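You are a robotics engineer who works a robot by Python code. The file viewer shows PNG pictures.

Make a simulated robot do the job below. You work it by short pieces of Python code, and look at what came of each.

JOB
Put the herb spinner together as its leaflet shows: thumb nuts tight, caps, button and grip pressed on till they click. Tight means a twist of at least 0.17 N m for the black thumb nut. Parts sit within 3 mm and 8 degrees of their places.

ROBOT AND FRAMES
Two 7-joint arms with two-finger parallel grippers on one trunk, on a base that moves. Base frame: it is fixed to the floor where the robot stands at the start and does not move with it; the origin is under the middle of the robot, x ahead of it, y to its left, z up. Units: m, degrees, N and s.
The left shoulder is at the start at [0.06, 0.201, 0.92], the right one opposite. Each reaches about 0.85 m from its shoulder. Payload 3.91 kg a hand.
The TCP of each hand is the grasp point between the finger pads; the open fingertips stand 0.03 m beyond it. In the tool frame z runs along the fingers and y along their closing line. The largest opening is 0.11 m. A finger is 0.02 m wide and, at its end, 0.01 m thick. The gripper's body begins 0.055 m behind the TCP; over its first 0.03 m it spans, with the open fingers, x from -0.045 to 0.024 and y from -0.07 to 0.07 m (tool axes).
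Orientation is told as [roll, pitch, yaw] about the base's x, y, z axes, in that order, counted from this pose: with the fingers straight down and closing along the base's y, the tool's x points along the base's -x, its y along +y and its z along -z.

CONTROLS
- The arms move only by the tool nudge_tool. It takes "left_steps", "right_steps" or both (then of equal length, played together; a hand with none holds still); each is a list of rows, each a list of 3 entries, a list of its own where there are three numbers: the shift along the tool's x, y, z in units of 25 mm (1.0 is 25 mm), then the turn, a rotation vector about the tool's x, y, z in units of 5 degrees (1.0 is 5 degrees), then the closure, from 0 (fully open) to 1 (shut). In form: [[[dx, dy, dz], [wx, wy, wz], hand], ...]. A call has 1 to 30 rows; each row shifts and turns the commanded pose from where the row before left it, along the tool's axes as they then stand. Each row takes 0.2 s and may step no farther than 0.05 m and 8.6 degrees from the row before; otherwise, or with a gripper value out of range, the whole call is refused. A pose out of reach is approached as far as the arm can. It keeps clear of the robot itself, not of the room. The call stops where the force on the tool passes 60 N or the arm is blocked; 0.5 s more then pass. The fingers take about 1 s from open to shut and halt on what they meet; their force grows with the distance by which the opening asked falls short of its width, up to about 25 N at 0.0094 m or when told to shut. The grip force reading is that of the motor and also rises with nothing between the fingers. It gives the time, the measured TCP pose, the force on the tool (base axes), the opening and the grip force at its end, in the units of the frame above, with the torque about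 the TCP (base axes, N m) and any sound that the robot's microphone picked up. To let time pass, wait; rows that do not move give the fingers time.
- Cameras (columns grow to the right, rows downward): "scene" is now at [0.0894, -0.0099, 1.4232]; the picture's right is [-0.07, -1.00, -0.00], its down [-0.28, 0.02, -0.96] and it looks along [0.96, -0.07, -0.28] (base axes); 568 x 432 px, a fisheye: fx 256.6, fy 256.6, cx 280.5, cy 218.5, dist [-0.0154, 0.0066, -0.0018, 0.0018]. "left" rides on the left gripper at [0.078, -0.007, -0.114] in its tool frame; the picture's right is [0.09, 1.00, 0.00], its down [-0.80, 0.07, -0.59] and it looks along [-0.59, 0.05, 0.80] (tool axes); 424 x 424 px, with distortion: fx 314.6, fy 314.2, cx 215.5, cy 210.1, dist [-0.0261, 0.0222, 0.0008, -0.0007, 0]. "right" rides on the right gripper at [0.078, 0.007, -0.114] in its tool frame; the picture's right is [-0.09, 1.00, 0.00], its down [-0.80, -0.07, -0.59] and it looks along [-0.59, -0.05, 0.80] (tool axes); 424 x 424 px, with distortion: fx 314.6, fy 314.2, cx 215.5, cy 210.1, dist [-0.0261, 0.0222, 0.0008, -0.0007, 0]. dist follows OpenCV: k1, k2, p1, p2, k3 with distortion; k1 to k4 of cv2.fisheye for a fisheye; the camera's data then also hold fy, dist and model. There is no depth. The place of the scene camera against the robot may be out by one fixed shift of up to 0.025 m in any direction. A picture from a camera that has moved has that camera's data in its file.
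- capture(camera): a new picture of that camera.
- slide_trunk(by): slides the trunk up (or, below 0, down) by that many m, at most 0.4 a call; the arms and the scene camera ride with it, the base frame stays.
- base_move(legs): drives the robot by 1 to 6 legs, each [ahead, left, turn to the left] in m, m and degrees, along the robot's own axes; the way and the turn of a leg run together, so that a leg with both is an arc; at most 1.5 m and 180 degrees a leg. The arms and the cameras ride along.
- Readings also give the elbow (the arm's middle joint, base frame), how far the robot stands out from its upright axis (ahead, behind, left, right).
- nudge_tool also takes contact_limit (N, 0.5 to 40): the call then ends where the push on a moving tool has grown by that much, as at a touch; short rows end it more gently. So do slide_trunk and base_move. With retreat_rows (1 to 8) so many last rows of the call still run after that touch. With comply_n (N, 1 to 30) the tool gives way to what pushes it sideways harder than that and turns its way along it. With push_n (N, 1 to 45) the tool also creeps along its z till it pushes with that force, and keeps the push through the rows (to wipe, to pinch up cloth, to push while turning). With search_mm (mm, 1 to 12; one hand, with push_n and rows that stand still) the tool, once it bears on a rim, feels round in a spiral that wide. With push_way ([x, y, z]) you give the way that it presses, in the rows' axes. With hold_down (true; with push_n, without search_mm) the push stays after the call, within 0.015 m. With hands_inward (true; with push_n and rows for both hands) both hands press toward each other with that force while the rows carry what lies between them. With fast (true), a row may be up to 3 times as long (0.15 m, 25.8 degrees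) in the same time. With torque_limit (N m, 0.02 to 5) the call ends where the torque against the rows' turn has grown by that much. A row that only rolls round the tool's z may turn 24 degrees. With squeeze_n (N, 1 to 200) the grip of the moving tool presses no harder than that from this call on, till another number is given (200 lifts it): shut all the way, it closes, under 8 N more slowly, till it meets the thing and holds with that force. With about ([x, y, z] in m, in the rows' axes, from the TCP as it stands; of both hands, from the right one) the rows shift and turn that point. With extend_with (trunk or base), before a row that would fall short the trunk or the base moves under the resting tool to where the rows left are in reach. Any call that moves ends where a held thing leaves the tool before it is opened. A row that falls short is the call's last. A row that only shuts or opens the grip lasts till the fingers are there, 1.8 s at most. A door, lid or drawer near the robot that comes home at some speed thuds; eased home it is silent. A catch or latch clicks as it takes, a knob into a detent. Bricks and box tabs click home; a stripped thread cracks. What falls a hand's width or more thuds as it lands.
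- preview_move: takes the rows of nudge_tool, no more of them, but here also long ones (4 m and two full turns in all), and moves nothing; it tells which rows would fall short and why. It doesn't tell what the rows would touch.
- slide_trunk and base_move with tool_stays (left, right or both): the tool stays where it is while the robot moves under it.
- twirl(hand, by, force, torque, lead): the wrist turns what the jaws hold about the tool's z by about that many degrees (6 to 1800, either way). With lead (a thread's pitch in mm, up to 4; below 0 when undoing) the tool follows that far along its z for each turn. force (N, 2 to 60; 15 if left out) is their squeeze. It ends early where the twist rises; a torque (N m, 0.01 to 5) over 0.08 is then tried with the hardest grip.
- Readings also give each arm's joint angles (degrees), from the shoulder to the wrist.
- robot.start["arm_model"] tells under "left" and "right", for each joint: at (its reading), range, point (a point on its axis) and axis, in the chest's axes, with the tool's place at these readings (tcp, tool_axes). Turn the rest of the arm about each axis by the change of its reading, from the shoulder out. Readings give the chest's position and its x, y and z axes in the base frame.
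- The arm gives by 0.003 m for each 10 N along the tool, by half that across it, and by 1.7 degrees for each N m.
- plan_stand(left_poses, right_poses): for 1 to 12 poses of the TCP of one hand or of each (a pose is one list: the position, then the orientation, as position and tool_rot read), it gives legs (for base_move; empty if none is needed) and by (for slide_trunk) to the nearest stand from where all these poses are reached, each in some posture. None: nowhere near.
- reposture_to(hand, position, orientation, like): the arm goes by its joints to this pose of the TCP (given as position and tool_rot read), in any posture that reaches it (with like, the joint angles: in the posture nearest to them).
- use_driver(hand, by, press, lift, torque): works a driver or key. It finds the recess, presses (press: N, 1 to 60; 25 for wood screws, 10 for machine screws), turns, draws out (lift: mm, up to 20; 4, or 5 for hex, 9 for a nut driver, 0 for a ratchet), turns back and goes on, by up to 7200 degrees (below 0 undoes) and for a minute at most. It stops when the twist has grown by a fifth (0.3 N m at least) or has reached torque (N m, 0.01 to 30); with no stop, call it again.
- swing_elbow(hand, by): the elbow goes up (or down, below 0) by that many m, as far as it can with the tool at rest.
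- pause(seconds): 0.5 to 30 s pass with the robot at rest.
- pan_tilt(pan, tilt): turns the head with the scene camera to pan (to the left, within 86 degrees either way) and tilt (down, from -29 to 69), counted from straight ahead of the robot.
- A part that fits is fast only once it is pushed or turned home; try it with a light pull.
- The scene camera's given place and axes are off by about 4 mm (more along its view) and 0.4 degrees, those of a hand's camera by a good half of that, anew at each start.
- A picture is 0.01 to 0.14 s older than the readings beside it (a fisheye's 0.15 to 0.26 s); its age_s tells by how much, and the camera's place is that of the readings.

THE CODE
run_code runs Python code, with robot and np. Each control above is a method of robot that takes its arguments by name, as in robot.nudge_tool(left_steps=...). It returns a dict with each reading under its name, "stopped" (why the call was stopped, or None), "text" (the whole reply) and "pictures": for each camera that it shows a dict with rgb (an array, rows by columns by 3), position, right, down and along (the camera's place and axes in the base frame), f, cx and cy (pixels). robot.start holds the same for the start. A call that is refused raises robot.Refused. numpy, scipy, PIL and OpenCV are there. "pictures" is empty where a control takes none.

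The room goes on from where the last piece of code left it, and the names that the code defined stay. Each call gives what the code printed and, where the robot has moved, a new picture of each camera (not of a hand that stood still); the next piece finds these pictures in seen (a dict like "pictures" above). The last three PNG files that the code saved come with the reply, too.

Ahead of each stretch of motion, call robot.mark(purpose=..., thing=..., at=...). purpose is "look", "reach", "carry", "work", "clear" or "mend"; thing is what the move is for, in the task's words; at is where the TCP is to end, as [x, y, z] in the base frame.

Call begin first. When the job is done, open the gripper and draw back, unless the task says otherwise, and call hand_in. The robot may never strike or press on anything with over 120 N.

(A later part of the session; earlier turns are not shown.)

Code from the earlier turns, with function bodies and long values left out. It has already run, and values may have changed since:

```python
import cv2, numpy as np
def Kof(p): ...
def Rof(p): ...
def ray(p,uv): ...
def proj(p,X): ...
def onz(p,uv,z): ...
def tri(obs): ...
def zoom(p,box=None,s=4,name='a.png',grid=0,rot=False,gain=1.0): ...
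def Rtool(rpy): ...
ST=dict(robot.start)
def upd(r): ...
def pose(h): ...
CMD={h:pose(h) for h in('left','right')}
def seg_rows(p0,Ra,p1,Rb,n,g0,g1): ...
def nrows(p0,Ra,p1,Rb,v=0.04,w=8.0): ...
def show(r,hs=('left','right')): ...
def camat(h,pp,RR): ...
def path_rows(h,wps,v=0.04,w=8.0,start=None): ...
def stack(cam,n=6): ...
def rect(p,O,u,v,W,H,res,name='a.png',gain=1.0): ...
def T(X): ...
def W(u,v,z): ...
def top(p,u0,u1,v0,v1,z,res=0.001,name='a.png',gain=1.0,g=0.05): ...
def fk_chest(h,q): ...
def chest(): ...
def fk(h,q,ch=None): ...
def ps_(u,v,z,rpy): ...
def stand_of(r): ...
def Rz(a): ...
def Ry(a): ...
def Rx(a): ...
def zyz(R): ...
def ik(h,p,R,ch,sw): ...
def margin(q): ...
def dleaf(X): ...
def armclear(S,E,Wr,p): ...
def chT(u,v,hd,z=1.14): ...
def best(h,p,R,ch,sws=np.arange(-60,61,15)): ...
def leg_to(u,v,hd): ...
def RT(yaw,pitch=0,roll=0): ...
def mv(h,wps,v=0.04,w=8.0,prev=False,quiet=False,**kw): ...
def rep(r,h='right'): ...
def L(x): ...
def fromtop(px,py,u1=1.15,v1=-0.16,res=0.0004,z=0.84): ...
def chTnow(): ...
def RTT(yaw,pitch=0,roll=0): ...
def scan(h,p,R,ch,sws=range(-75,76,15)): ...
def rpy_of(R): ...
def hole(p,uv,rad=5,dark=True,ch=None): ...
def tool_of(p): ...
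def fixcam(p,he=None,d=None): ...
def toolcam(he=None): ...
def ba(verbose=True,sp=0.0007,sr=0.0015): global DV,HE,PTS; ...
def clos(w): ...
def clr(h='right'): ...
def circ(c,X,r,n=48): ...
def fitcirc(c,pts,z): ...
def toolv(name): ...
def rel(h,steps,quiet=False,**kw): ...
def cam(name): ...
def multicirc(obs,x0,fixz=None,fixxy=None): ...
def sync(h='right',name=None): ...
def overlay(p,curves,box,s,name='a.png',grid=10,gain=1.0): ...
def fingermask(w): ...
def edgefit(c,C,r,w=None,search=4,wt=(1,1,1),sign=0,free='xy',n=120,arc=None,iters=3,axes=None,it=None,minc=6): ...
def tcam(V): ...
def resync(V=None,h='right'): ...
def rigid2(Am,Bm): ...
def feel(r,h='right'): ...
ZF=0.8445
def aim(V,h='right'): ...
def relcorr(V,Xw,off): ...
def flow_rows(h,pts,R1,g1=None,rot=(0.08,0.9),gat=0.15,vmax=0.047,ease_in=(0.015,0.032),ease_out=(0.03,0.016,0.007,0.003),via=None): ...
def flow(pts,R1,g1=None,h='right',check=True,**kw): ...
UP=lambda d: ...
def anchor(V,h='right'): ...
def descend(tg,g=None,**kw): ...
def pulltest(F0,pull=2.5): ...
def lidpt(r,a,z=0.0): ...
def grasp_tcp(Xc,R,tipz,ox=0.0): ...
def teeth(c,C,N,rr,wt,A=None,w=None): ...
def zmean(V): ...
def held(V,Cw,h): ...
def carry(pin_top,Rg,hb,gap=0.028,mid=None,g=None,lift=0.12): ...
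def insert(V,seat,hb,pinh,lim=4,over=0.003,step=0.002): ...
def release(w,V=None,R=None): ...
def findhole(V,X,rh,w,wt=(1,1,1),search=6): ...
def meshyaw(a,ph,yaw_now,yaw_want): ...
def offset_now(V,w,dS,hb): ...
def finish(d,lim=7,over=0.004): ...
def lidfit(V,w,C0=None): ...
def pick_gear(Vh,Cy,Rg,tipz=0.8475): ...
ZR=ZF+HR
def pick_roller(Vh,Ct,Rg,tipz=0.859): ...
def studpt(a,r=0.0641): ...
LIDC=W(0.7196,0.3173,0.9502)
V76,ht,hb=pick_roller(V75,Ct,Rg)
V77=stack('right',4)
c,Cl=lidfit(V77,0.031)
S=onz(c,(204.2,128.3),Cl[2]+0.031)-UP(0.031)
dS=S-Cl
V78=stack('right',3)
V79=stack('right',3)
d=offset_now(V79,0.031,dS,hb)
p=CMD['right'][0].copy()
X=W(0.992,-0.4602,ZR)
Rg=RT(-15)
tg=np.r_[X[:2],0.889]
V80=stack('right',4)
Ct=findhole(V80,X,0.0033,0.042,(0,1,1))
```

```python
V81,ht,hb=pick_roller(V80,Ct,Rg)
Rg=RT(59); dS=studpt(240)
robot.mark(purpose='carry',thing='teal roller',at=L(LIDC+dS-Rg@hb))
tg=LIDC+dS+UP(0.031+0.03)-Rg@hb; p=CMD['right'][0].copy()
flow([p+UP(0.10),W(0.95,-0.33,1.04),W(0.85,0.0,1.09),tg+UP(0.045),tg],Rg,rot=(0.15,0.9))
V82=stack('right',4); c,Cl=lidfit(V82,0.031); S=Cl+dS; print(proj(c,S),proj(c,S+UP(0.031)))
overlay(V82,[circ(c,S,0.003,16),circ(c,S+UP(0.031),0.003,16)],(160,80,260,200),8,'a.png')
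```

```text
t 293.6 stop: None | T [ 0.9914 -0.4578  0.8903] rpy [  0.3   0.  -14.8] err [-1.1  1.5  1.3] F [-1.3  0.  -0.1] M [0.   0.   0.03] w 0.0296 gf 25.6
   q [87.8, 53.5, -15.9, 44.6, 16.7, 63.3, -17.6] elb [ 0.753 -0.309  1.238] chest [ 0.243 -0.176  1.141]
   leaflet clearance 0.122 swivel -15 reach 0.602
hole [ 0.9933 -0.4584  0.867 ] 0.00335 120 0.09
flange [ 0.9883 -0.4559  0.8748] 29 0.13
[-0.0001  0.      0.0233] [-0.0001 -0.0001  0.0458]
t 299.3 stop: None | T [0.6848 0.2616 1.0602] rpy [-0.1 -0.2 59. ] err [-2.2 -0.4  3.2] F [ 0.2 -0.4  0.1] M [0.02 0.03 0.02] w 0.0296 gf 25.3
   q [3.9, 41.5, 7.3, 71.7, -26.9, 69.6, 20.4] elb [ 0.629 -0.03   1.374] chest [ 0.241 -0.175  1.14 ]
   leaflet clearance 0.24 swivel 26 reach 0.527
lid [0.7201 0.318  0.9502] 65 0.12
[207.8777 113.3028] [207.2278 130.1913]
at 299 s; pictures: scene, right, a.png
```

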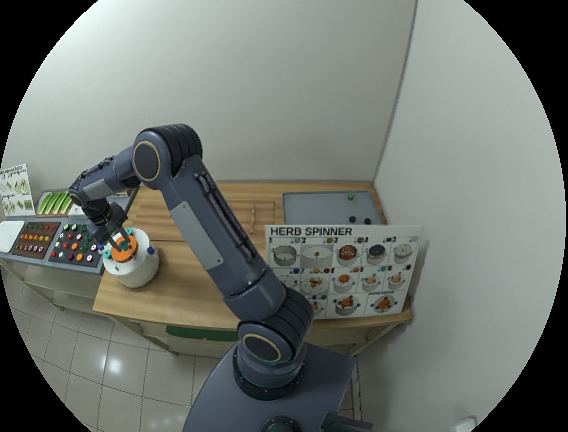

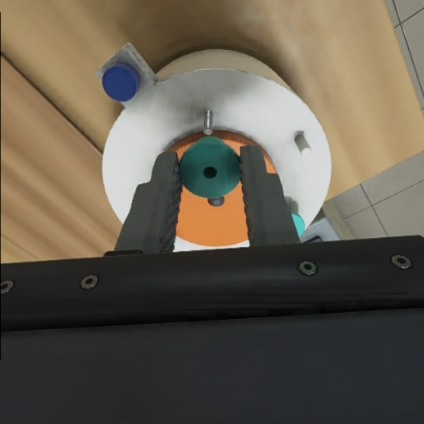

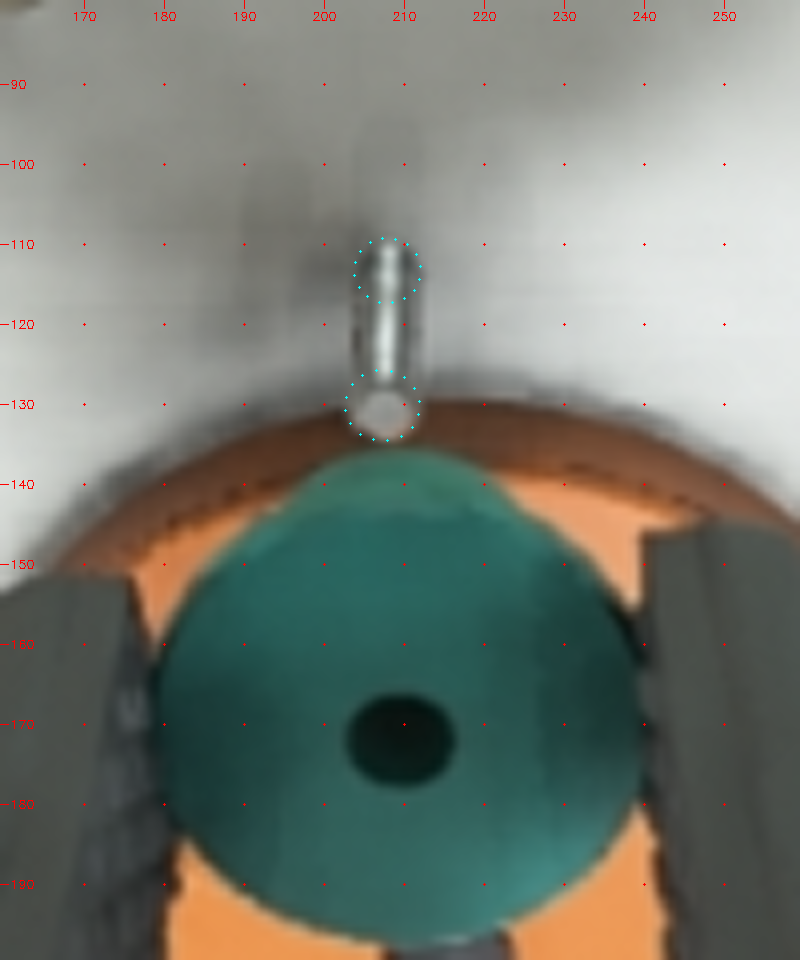

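```python
hb=np.array([0.0004,0,0.0442])
S=onz(c,(207.3,130.7),Cl[2]+0.031)-UP(0.031); dS=S-Cl; print(T(dS))
r,end=insert(V82,S,hb,0.031,lim=5,over=0.004,step=0.0025)
V83=stack('right',3); d=offset_now(V83,0.031,dS,hb)
if d[2]<-0.004 and np.hypot(*d[:2])<0.002:
    r=finish(d,lim=5); V83=stack('right',3); d=offset_now(V83,0.031,dS,hb)
zoom(V83,(140,100,280,240),7,'a.png',10);
```

```text
[-0.0323 -0.055   0.    ]
corr [  2.4084   0.0944 -65.3145]
t 301.5 stop: stopped in row 4 (right hand): the force on the tool changed by as much as was asked; the commanded pose now lies on the row's line, as far along as the tool got | T [0.6902 0.2623 1.0267] rpy [-0.1 -0.2 59. ] err [0. 0. 0.] F [ 0.5 -0.  -0.6] M [0.02 0.04 0.  ] w 0.0296 gf 25.4
   q [5.0, 44.0, 6.5, 73.0, -27.4, 65.4, 20.4] elb [ 0.633 -0.017  1.363] chest [ 0.241 -0.175  1.14 ]
   stopped in row 4 (right hand) : the force on the tool changed by as much as was asked; the commanded pose now lies on the row's line, as far along as the tool got
short of the seat by 35.0 mm (array([ 0.54, -0.05, -0.6 ]), array([0.02, 0.04, 0.  ]))
lid [0.7197 0.3184 0.9513] 63 0.2
seat - part (mm, table axes) [ -0.99     0.077  -31.9609]
t 305.9 stop: stopped in row 19 (right hand): the force on the tool changed by as much as was asked; the commanded pose now lies on the row's line, as far along as the tool got | T [0.6847 0.2609 0.995 ] rpy [-0.1 -0.3 59. ] err [0. 0. 0.] F [0.4 0.8 0.9] M [ 0.02 -0.01  0.  ] w 0.0296 gf 25.0
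   q [5.5, 46.4, 5.5, 74.8, -28.0, 61.0, 21.2] elb [ 0.635 -0.01   1.35 ] chest [ 0.241 -0.175  1.14 ]
   stopped in row 19 (right hand) : the force on the tool changed by as much as was asked; the commanded pose now lies on the row's line, as far along as the tool got
(array([0.37, 0.84, 0.9 ]), array([ 0.02, -0.01,  0.  ]))
lid [0.7198 0.3182 0.9505] 54 0.21
seat - part (mm, table axes) [ 0.3788  0.3378 -0.7479]
at 306 s; pictures: scene, right, a.png
```

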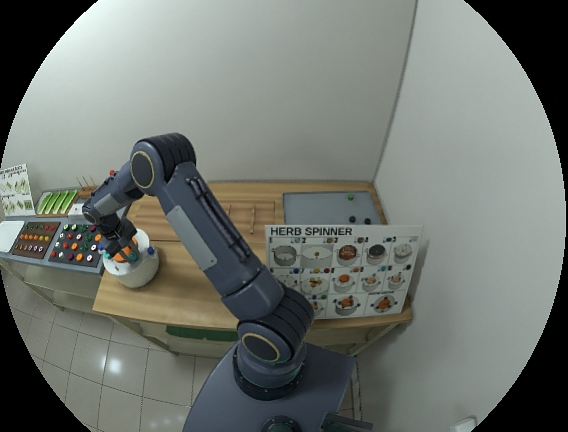

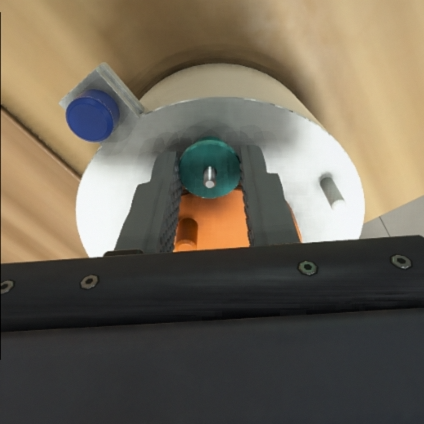

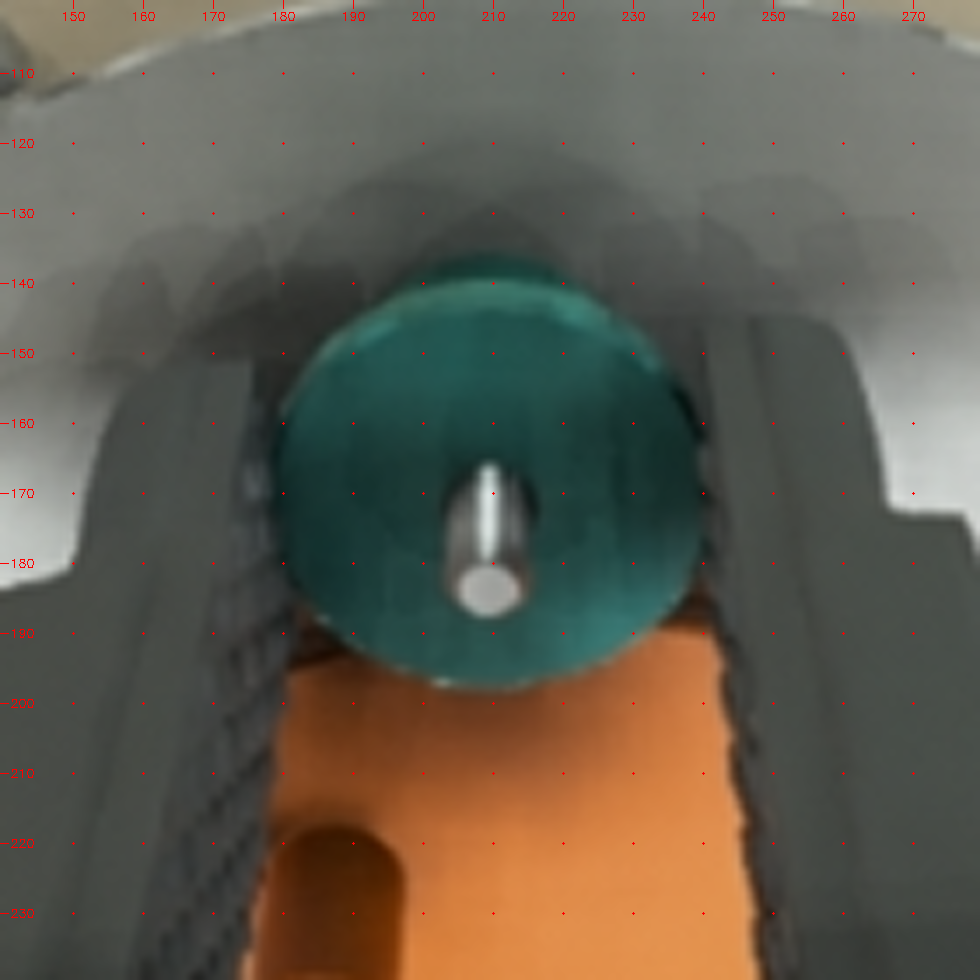

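```python
robot.mark(purpose='clear',thing='teal roller',at=L(CMD['right'][0]+UP(0.06)))
V=release(0.040); p=CMD['right'][0].copy()
ZN=0.8565; X=W(0.9343,-0.4798,ZN); Rg=RT(45); tg=np.r_[X[:2],0.878]
robot.mark(purpose='reach',thing='black thumb nut',at=L(tg))
flow([p+UP(0.09),W(0.87,-0.03,1.07),W(0.93,-0.38,1.03),tg+UP(0.10),tg+UP(0.04)],Rg,clos(0.038),rot=(0.15,0.88))
V84=stack('right',5); print(T(tool_of(V84)[0])); Ck=findhole(V84,X,0.0033,0.038,(1,1,1),3)
c=fixcam(V84); Co,ro,n_,e_,E=edgefit(c,Ck,0.013,0.038,free='xyr',sign=1,search=3,arc=lambda E:E[:,1]>proj(c,Ck)[1]-5); print(T(Co),ro,n_,e_)
overlay(V84,[circ(c,Ck,0.0033,16),E,circ(c,np.r_[Ck[:2],ZF],ro,30)],(160,90,260,190),9,'a.png',gain=2); zoom(V83,(195,155,225,195),24,'b.png',5);
```

```text
t 312.4 stop: None | T [ 0.9353 -0.4793  0.9177] rpy [ 0.1 -0.1 45.1] err [ 1.   0.5 -0.3] F [-0.2  0.3 -1.3] M [-0.01 -0.03 -0.03] w 0.0379 gf 0.1
   q [93.8, 43.1, -9.0, 60.7, 11.3, 57.1, -81.2] elb [ 0.722 -0.325  1.294] chest [ 0.242 -0.178  1.14 ]
   leaflet clearance 0.157 swivel -9 reach 0.561
[ 0.9369 -0.4782  0.9186]
hole [ 0.9347 -0.479   0.8565] 0.00324 120 0.02
[ 0.9344 -0.4794  0.8565] 0.012752518591906454 66 0.1
at 312 s; pictures: scene, right, a.png, b.png
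```

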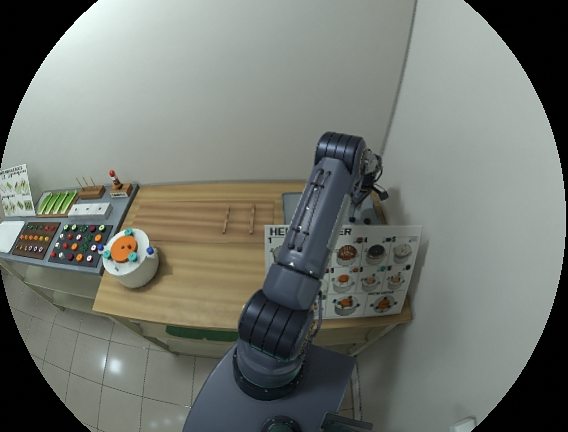

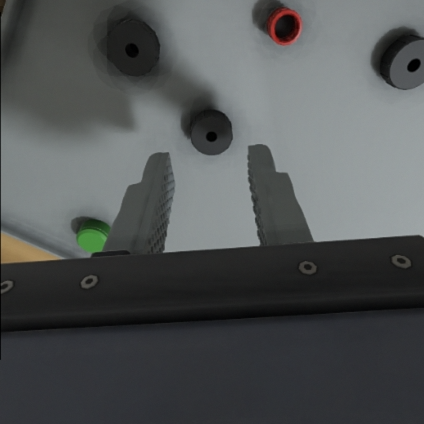

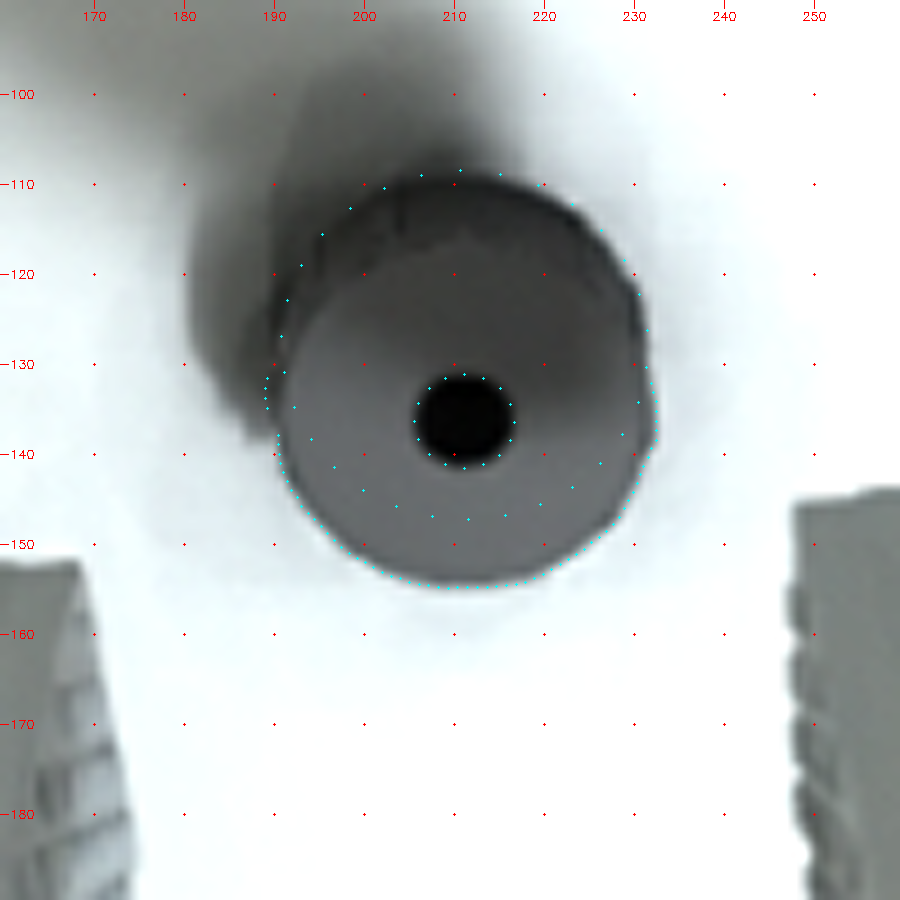

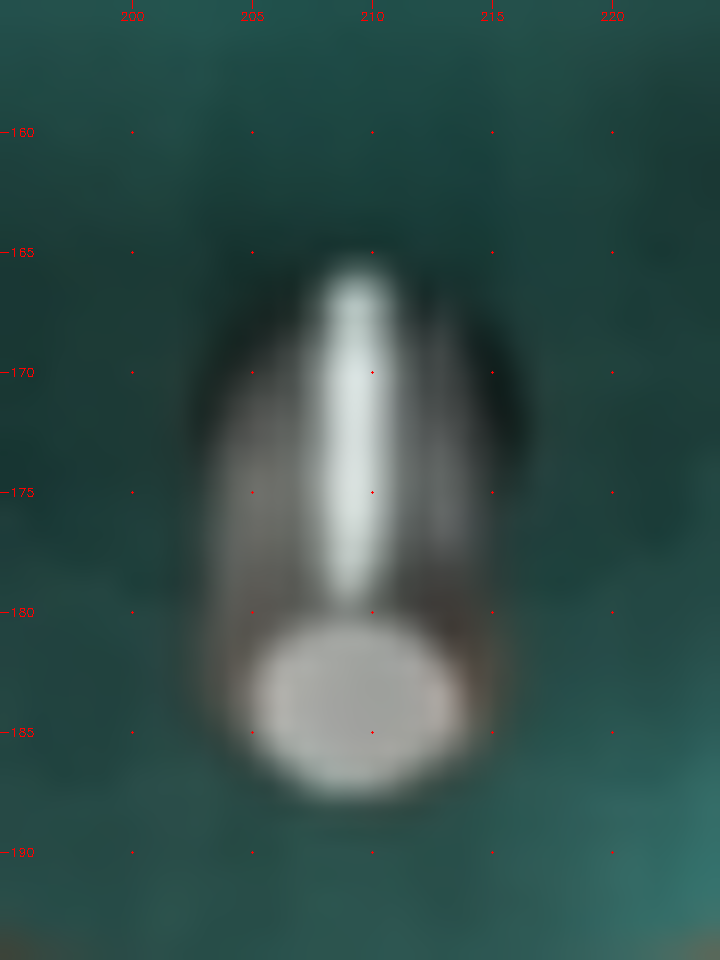

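```python
HN=0.0118
def pick_nut(Vh,Ck,Rg,tipz=0.848):
    anchor(Vh); tg=grasp_tcp(np.r_[Ck[:2],0.852],Rg,tipz,-0.0005); r=descend(tg,1.0); clr()
    V=stack('right',5); pp,RR=tool_of(V); dz=(zmean(V)*2+tg[2])/3-pp[2]; c=fixcam(V)
    C2=findhole(V,np.r_[Ck[:2],ZF+HN-dz],0.0033,0.025,(1,1,1),3)
    ht,hb=held(V,C2,HN); print(ht,hb); return V,ht,hb
V85,ht,hb=pick_nut(V84,Ck,Rg); overlay(V85,[proj(tcam(V85),ht)],(160,120,260,220),8,'b.png',gain=2)
Rg=RT(170); dS=W(-0.0323,-0.055,0)
robot.mark(purpose='carry',thing='black thumb nut',at=L(LIDC+dS+UP(0.031)-Rg@hb))
tg=LIDC+dS+UP(0.031+0.036)-Rg@hb; p=CMD['right'][0].copy()
flow([p+UP(0.11),W(0.93,-0.33,1.04),W(0.85,0.0,1.09),tg+UP(0.045),tg],Rg,rot=(0.15,0.9))
V86=stack('right',4); c,Cl=lidfit(V86,0.025); S=Cl+dS; print(proj(c,S+UP(0.022)),proj(c,S+UP(0.031)))
overlay(V86,[circ(c,S+UP(0.022),0.016,40),circ(c,S+UP(0.031),0.003,16)],(160,80,260,200),8,'a.png')
```

```text
t 314.5 stop: None | T [ 0.9337 -0.4807  0.8778] rpy [ 0.2  0.  44.9] err [-0.7 -1.3 -0.2] F [-1.3 -0.1  0.2] M [0.   0.   0.02] w 0.0242 gf 25.0
   q [94.2, 47.4, -8.5, 60.3, 11.8, 53.3, -81.6] elb [ 0.733 -0.331  1.272] chest [ 0.242 -0.178  1.14 ]
   leaflet clearance 0.137 swivel -9 reach 0.562
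hole [ 0.9347 -0.4798  0.8573] 0.00328 120 0.01
[-0.0004 -0.      0.0221] [-0.0004 -0.0001  0.0339]
t 320.0 stop: None | T [0.6856 0.2618 1.0513] rpy [  0.    0.  169.6] err [-2.1 -0.4  0.2] F [-0.2  0.6  0.1] M [ 0.02 -0.02  0.03] w 0.0242 gf 24.7
   q [13.3, 43.8, 23.1, 71.9, -37.9, 72.3, -84.3] elb [ 0.659 -0.038  1.35 ] chest [ 0.243 -0.174  1.142]
   leaflet clearance 0.224 swivel 37 reach 0.527
lid [0.7192 0.3193 0.9498] 34 0.12
[208.6787 126.3931] [208.5067 131.9143]
at 320 s; pictures: scene, right, b.png, a.png
```

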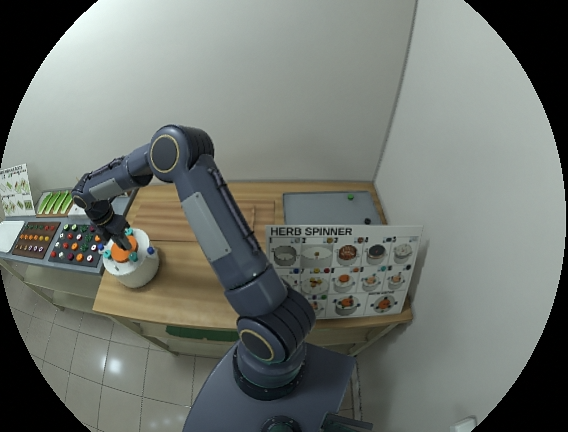

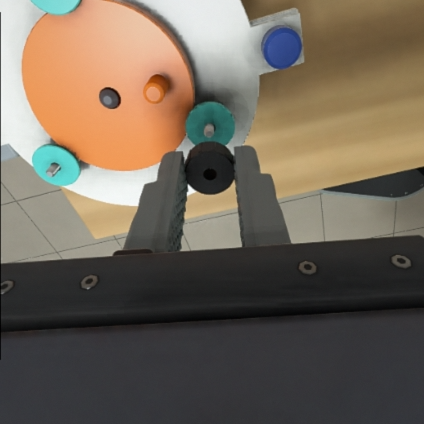

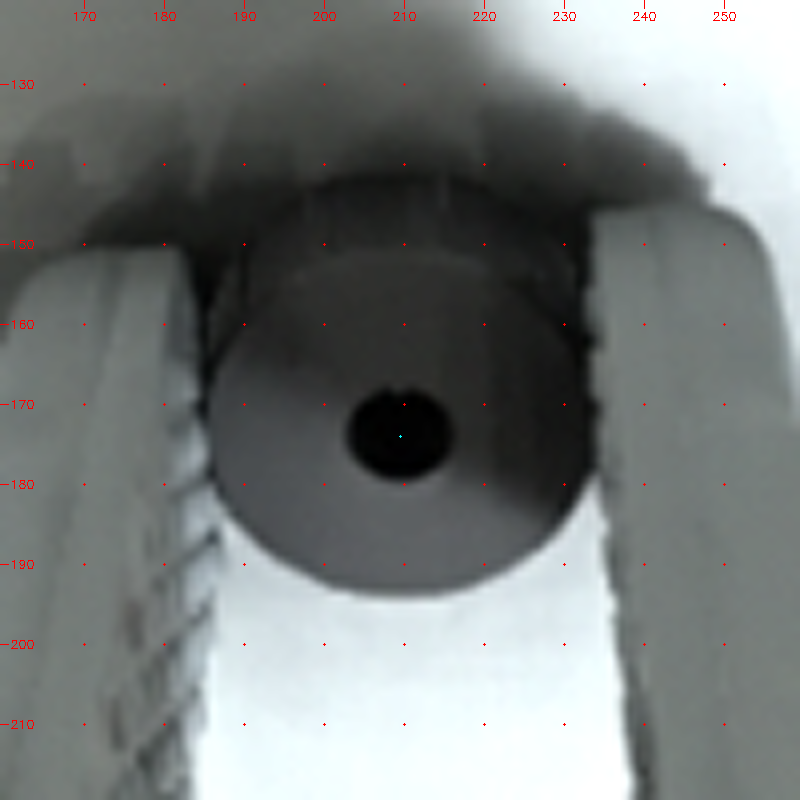

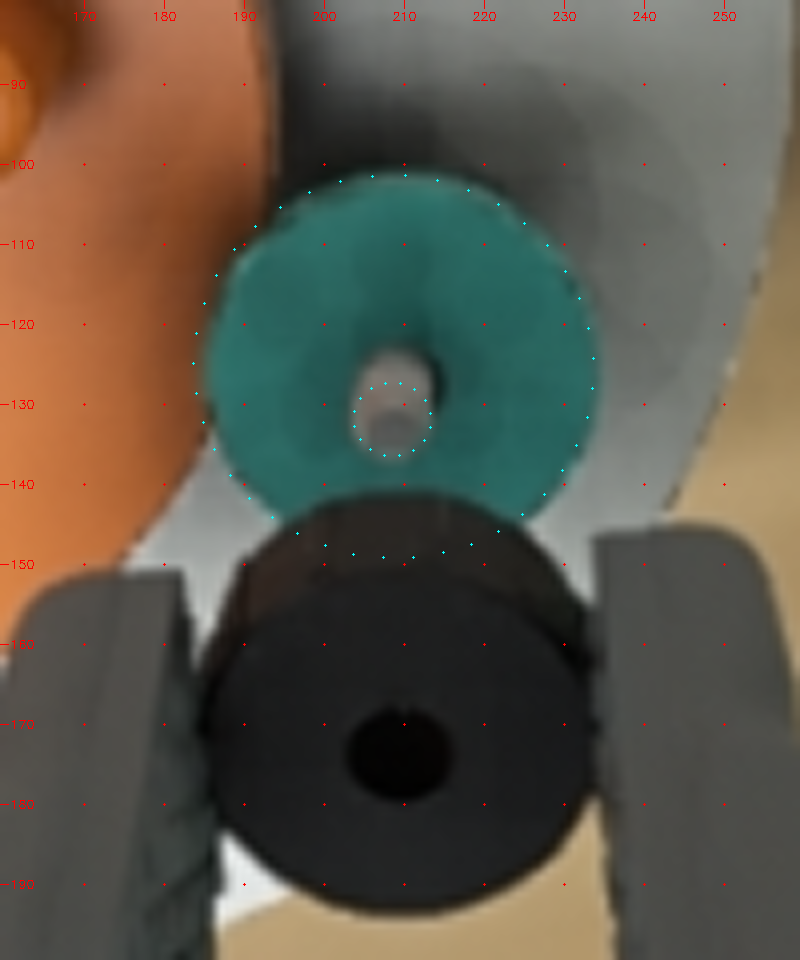

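```python
from PIL import Image
Image.fromarray(V86['rgb']).resize((848,848),Image.BICUBIC).save('a.png')
Vs=stack('scene',3); Image.fromarray(Vs['rgb']).resize((1136,864),Image.BICUBIC).save('b.png')
```

```text
at 320 s; pictures: a.png, b.png
```

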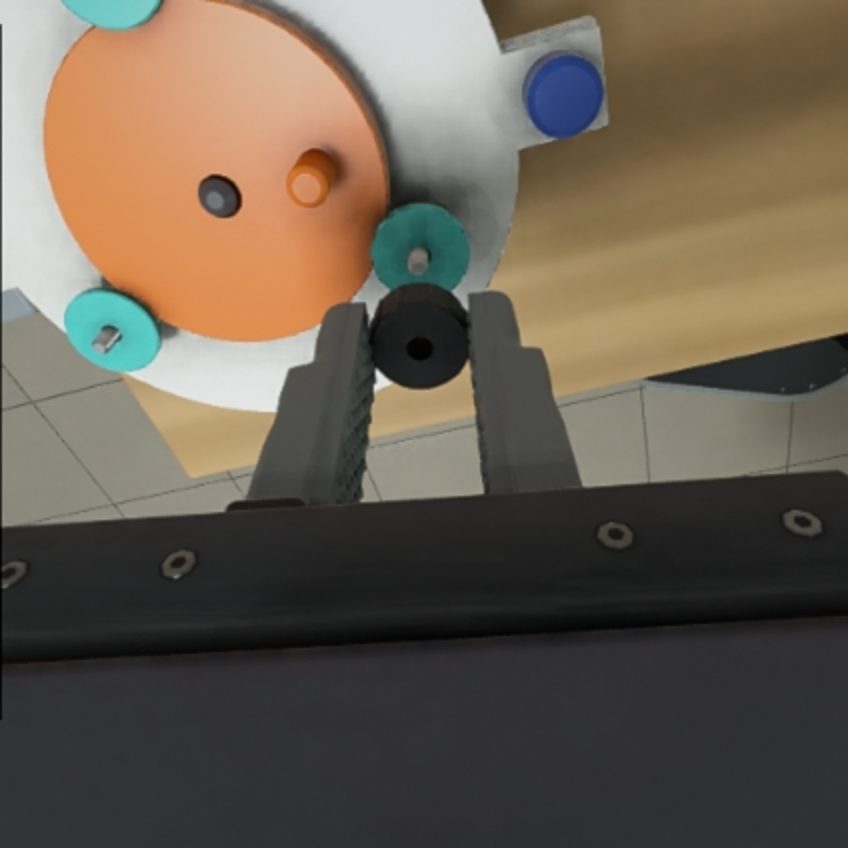

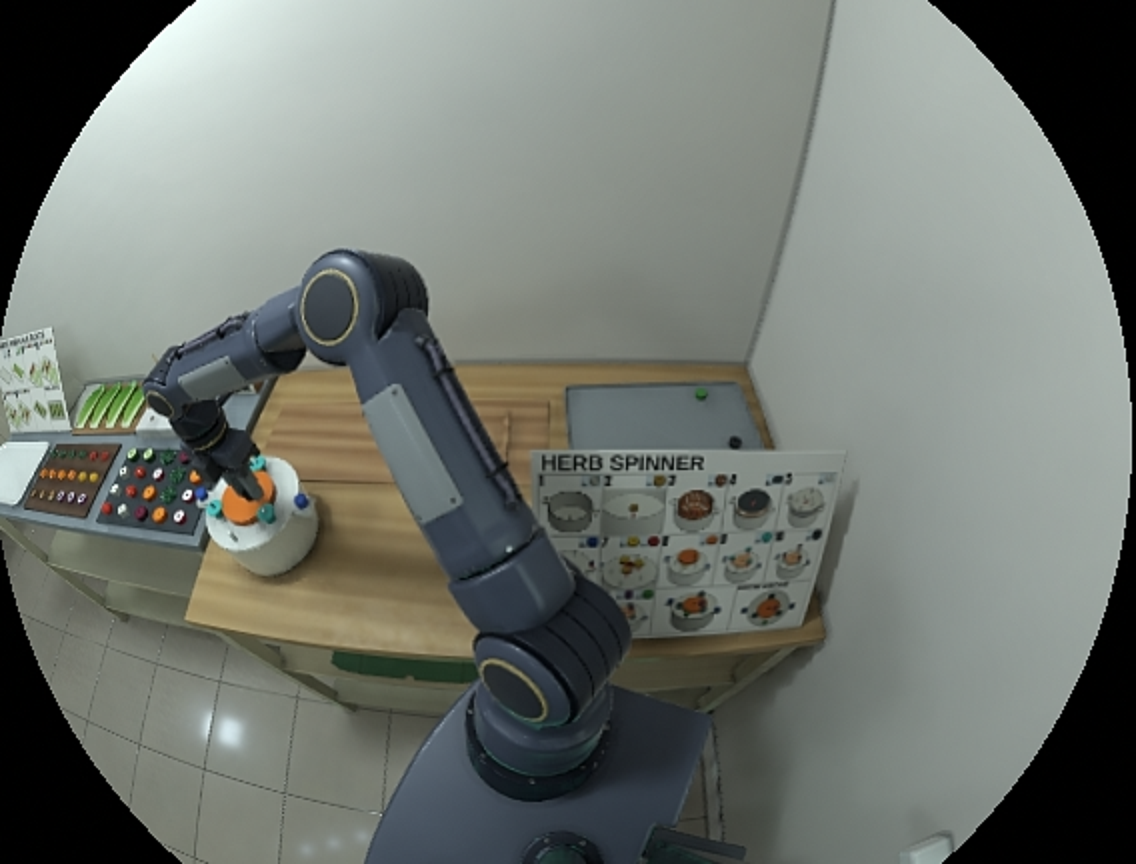

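```python
V=stack('right',5); c,Cl=lidfit(V,0.0242)
St=onz(c,(208.5,132.8),Cl[2]+0.031); print('stud top',T(St),'rel',T(St-Cl), 'pred',T(Cl+dS))
overlay(V,[circ(c,St,0.0028,24),circ(c,St-UP(0.009),0.016)],(170,90,250,200),8,'a.png')
```

```text
lid [0.7193 0.3193 0.9498] 35 0.13
stud top [0.6864 0.2645 0.9808] rel [-0.0329 -0.0548  0.031 ] pred [0.687  0.2643 0.9498]
at 320 s; pictures: a.png
```

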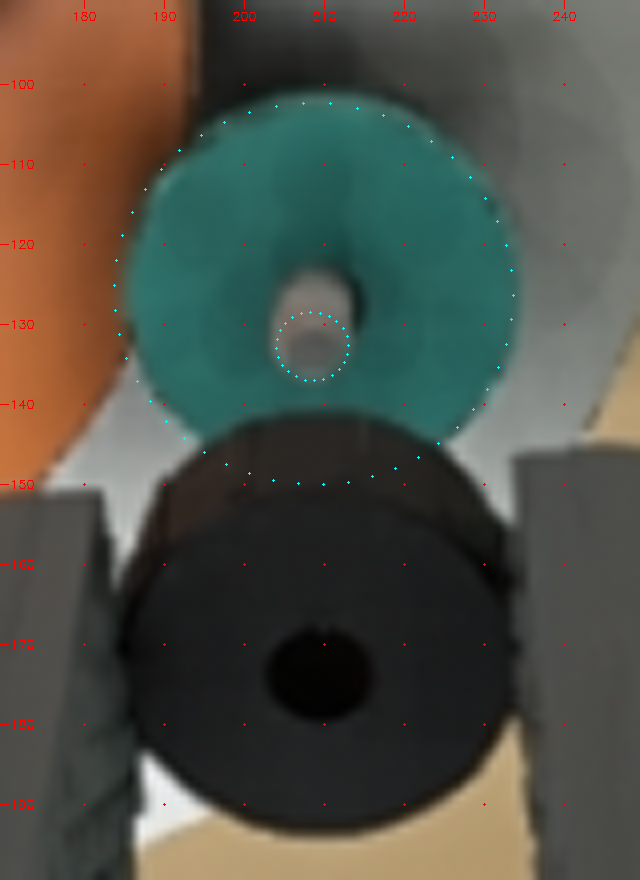

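```python
Sx=St+W(0.0002,-0.0001,0)
robot.mark(purpose='carry',thing='first black thumb nut onto the front-right stud',at=L(Sx+UP(0.031)))
r,end=insert(V,Sx-UP(0.009),hb,0.009,lim=3,over=0.002,step=0.0015)
V87=stack('right',4); c,Cl=lidfit(V87,0.0242); pp,RR=tool_of(V87); print('nut bottom rel lid',T(pp+RR@hb-Cl))
zoom(V87,(130,80,290,240),5,'a.png',grid=10,gain=1.5)
```

```text
corr [  1.9513   0.4923 -45.3302]
t 323.3 stop: stopped in row 9 (right hand): the force on the tool changed by as much as was asked; the commanded pose now lies on the row's line, as far along as the tool got | T [0.6874 0.2628 1.0089] rpy [  0.    0.  169.6] err [0. 0. 0.] F [-2.3  0.9  0. ] M [-0.02  0.03  0.01] w 0.0242 gf 25.3
   q [14.4, 47.1, 21.6, 73.8, -39.4, 67.0, -83.5] elb [ 0.669 -0.029  1.335] chest [ 0.243 -0.174  1.142]
   stopped in row 9 (right hand) : the force on the tool changed by as much as was asked; the commanded pose now lies on the row's line, as far along as the tool got
short of the seat by 3.2 mm (array([-2.25,  0.89,  0.  ]), array([-0.02,  0.03,  0.01]))
lid [0.7205 0.3187 0.9506] 31 0.1
nut bottom rel lid [-0.0332 -0.0547  0.0236]
at 323 s; pictures: scene, right, a.png
```

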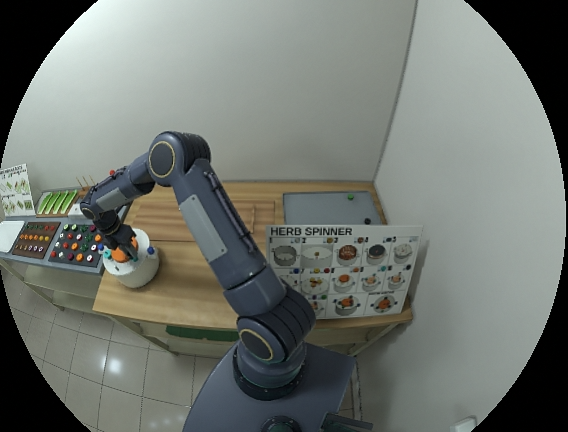

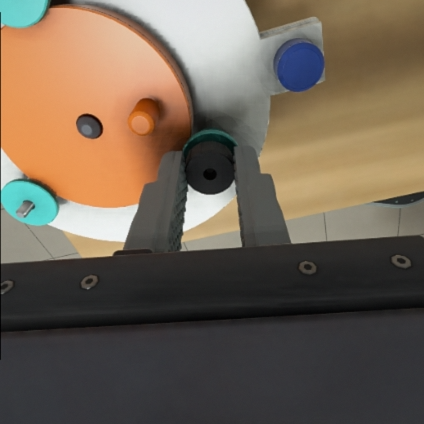

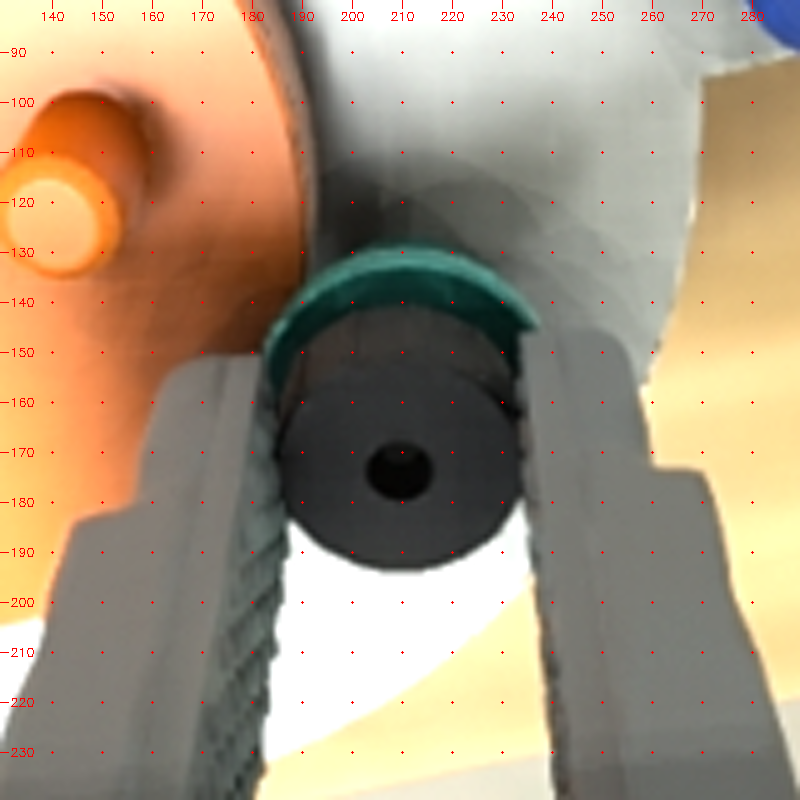

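```python
robot.mark(purpose='work',thing='screw the first black thumb nut tight',at=L(pose('right')[0]-UP(0.003)))
p,R=CMD['right']; d=R.T@W(-0.0004,0.00015,0)
r=rel('right',[(d,1),((0,0,0),4)],push_n=4); print(feel(r)); print(r['text'][-900:])
def nutstate(w,hb,n=4):
    V=stack('right',n); c,Cl=lidfit(V,w); pp,RR=tool_of(V); print('nut bottom rel lid',T(pp+RR@hb-Cl),'abs z',round((pp+RR@hb)[2],4)); return V,c,Cl
V88,c,Cl=nutstate(0.0242,hb)
zoom(V88,(130,80,290,240),5,'a.png',grid=10,gain=1.5)
```

```text
t 324.4 stop: None | T [0.6871 0.2627 1.0086] rpy [ -0.2   0.2 169.7] err [0. 0. 0.] F [-0.3  0.9  3.1] M [-0.05 -0.01  0.04] w 0.0242 gf 25.0
   q [14.2, 47.1, 21.5, 74.0, -39.5, 66.8, -83.2] elb [ 0.667 -0.026  1.336] chest [ 0.243 -0.175  1.142]
   left_mean force : [0.0, -0.08, -0.15]
   right_mean force : [0.34, 0.37, 4.13]
(array([0.22, 0.45, 4.13]), array([-0.05, -0.01,  0.04]))
ean force: [0.0, -0.08, -0.15]
left_moment: [0.02, -0.01, -0.05]
left_grip_width: 0.11
left_grip_force: 0.0
left_joint angles: [-115.6, 16.4, -125.5, 72.7, -7.0, 113.0, -13.6]
left_elbow: [0.011, -0.0783, 1.4746]
right_position: [0.7337, 0.0529, 1.0086]
right_tool_rot: [-0.2, 0.2, 152.9]
right_ft_force: [0.0, 0.9, 3.1]
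right_mean force: [0.34, 0.37, 4.13]
right_moment: [-0.05, 0.0, 0.04]
right_grip_width: 0.0242
right_grip_force: 25.0
right_joint angles: [14.2, 47.1, 21.5, 74.0, -39.5, 66.8, -83.2]
right_elbow: [0.6306, -0.2177, 1.3357]
right joints allow a turn about the tool's z of: [310.0, -100.0]
trunk travel left (down, up): [-0.585, 0.005]
robot x, y, heading: [0.1755, -0.2389, 51.0]
stands out: [0.634, 0.287, 0.369, 0.413]
chest position: [0.1817, -0.2372, 1.1419]
chest axes: [[0.6304, 0.7762, -0.0014], [-0.7762, 0.6304, 0.0001], [0.001, 0.0011, 1.0]]
head pan, tilt: [-68.0, 49.9]
lid [0.7201 0.3173 0.9499] 30 0.1
nut bottom rel lid [-0.0335 -0.0546  0.0239] abs z 0.9739
at 324 s; pictures: scene, a.png
```

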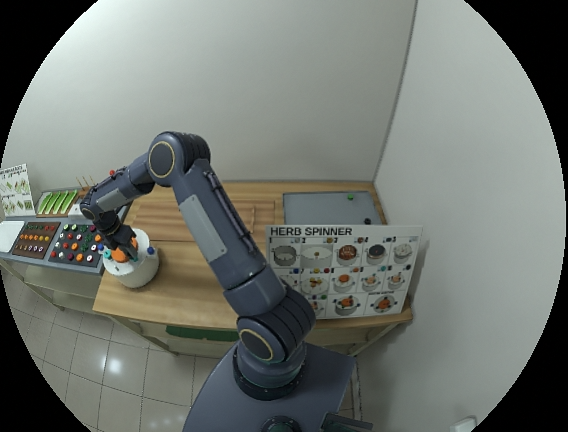

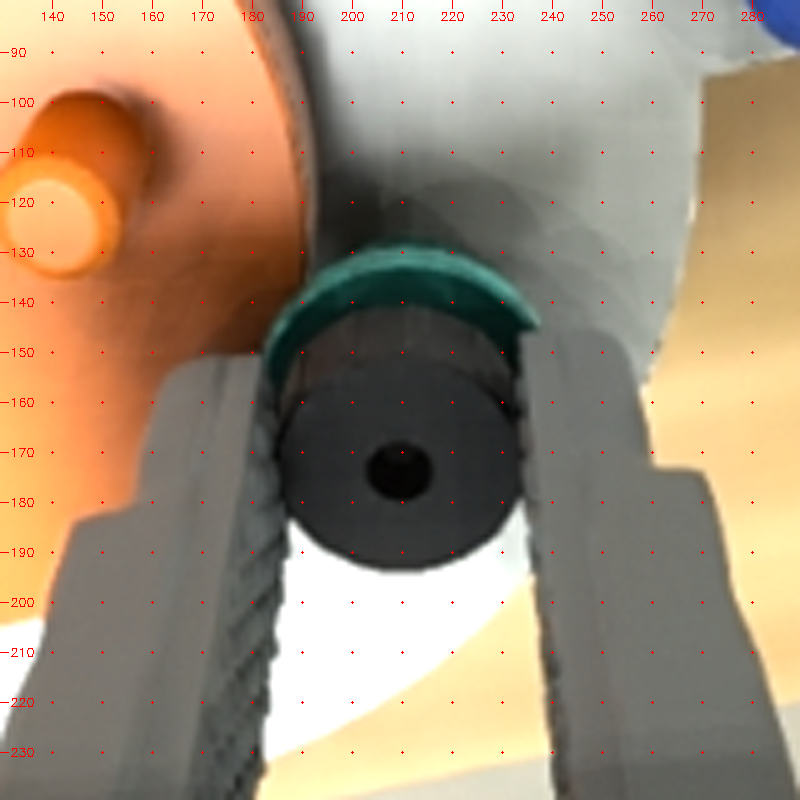

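```python
r=rel('right',[((0,0,0),11,None,(0,0,176)),((0,0,0),4,None,(0,0,64))],push_n=4,torque_limit=0.12,about=[float(hb[0]),float(hb[1]),0.03]); print(feel(r))
V89,c,Cl=nutstate(0.0242,hb)
zoom(V89,(130,80,290,240),5,'a.png',grid=10,gain=1.5)
```

```text
t 327.9 stop: None | T [0.6859 0.2629 1.0064] rpy [  0.4  -0.1 -70. ] err [0. 0. 0.] F [ 0.6 -0.1  2.8] M [0. 0. 0.] w 0.0242 gf 24.7
   q [-16.4, 49.4, -32.3, 74.1, 4.3, 59.0, 130.0] elb [0.551 0.026 1.374] chest [ 0.242 -0.174  1.142]
(array([ 0.57, -0.14,  2.8 ]), array([0., 0., 0.]))
lid [0.7202 0.3179 0.9501] 37 0.11
nut bottom rel lid [-0.0332 -0.0562  0.0222] abs z 0.9723
at 328 s; pictures: scene, right, a.png
```

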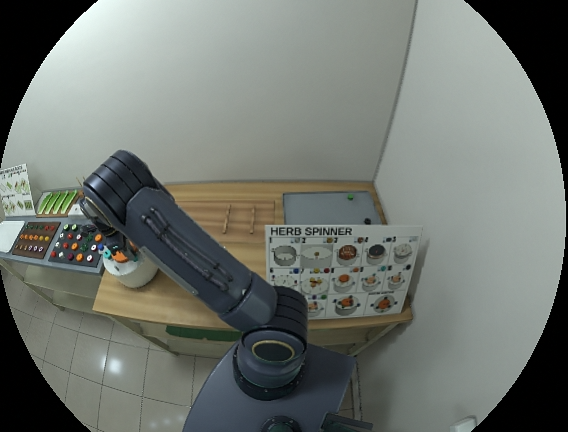

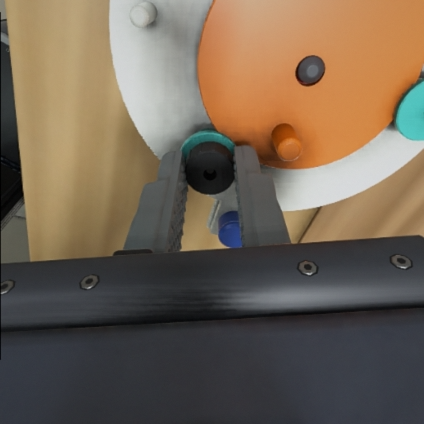

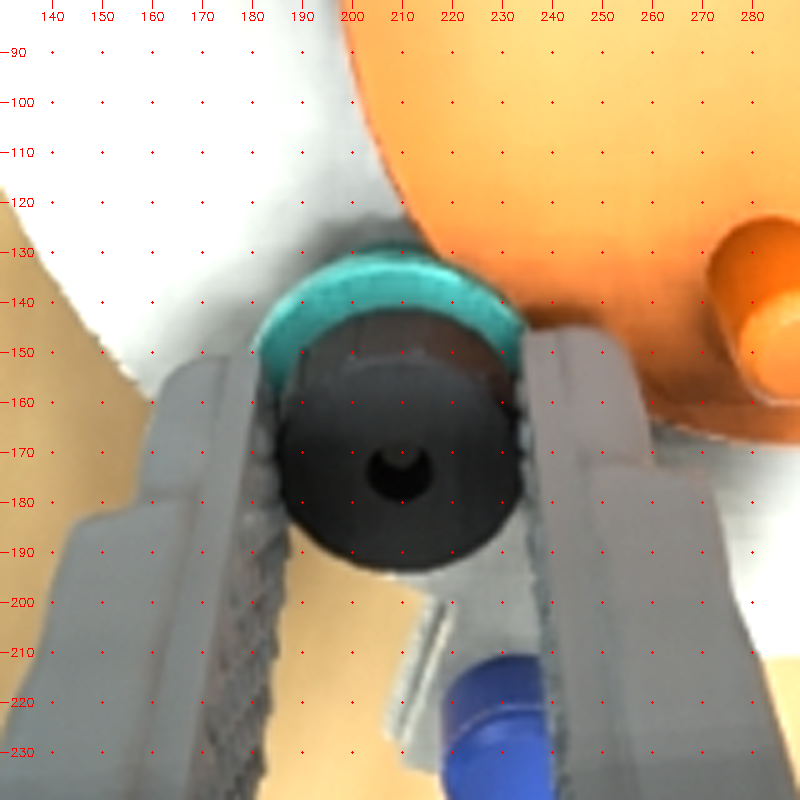

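```python
print(ST["right joints allow a turn about the tool's z of"]); clr()
Cr,rr,n_,e_,E=edgefit(c,np.r_[(Cl+dS)[:2],Cl[2]+0.022],0.016,0.0242,free='xy',wt=(-1,1,0.5),sign=-1,search=4,arc=lambda E:(E[:,1]<150)); print(T(Cr-Cl),n_,e_)
overlay(V89,[circ(c,Cr,0.016),E],(170,110,250,200),8,'a.png',gain=1.3)
```

```text
[70.0, -340.0]
   leaflet clearance 0.253 swivel -4 reach 0.519
[-0.0345 -0.055   0.022 ] 36 0.21
at 328 s; pictures: a.png
```

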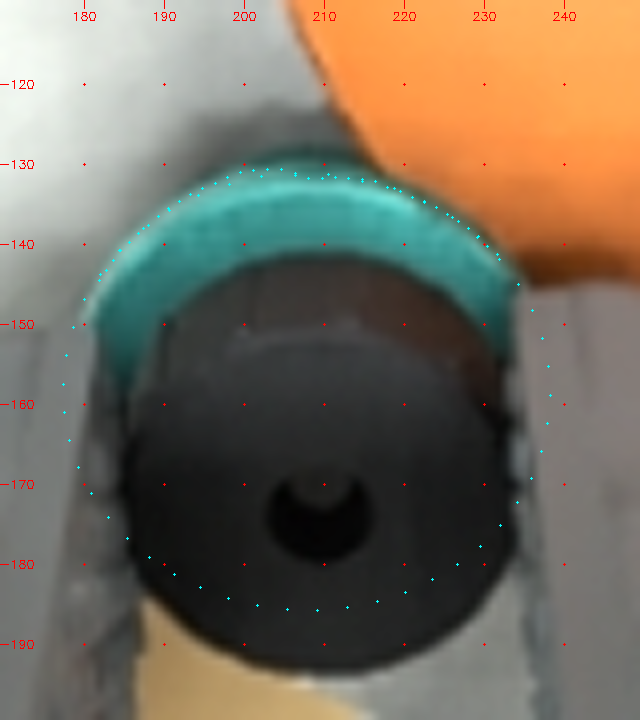

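```python
r=rel('right',[((0,0,0),12,None,(0,0,60))],push_n=4,torque_limit=0.23,about=[float(hb[0]),float(hb[1]),0.03]); print(feel(r))
V90,c,Cl=nutstate(0.0242,hb)
zoom(V90,(130,80,290,240),5,'a.png',grid=10,gain=1.5); print(ST["right joints allow a turn about the tool's z of"])
```

```text
t 330.8 stop: None | T [0.6857 0.263  1.0064] rpy [   0.1    0.2 -129.8] err [0. 0. 0.] F [-1.2 -0.4  3.5] M [0.05 0.   0.04] w 0.0242 gf 24.6
   q [-28.0, 59.3, -58.7, 73.9, 30.9, 63.8, 173.7] elb [0.483 0.067 1.352] chest [ 0.241 -0.174  1.141]
(array([-1.24, -0.38,  3.5 ]), array([0.05, 0.  , 0.04]))
lid [0.7194 0.3183 0.9511] 36 0.09
nut bottom rel lid [-0.0335 -0.0559  0.0227] abs z 0.9739
[10.0, -360.0]
at 331 s; pictures: scene, right, a.png
```

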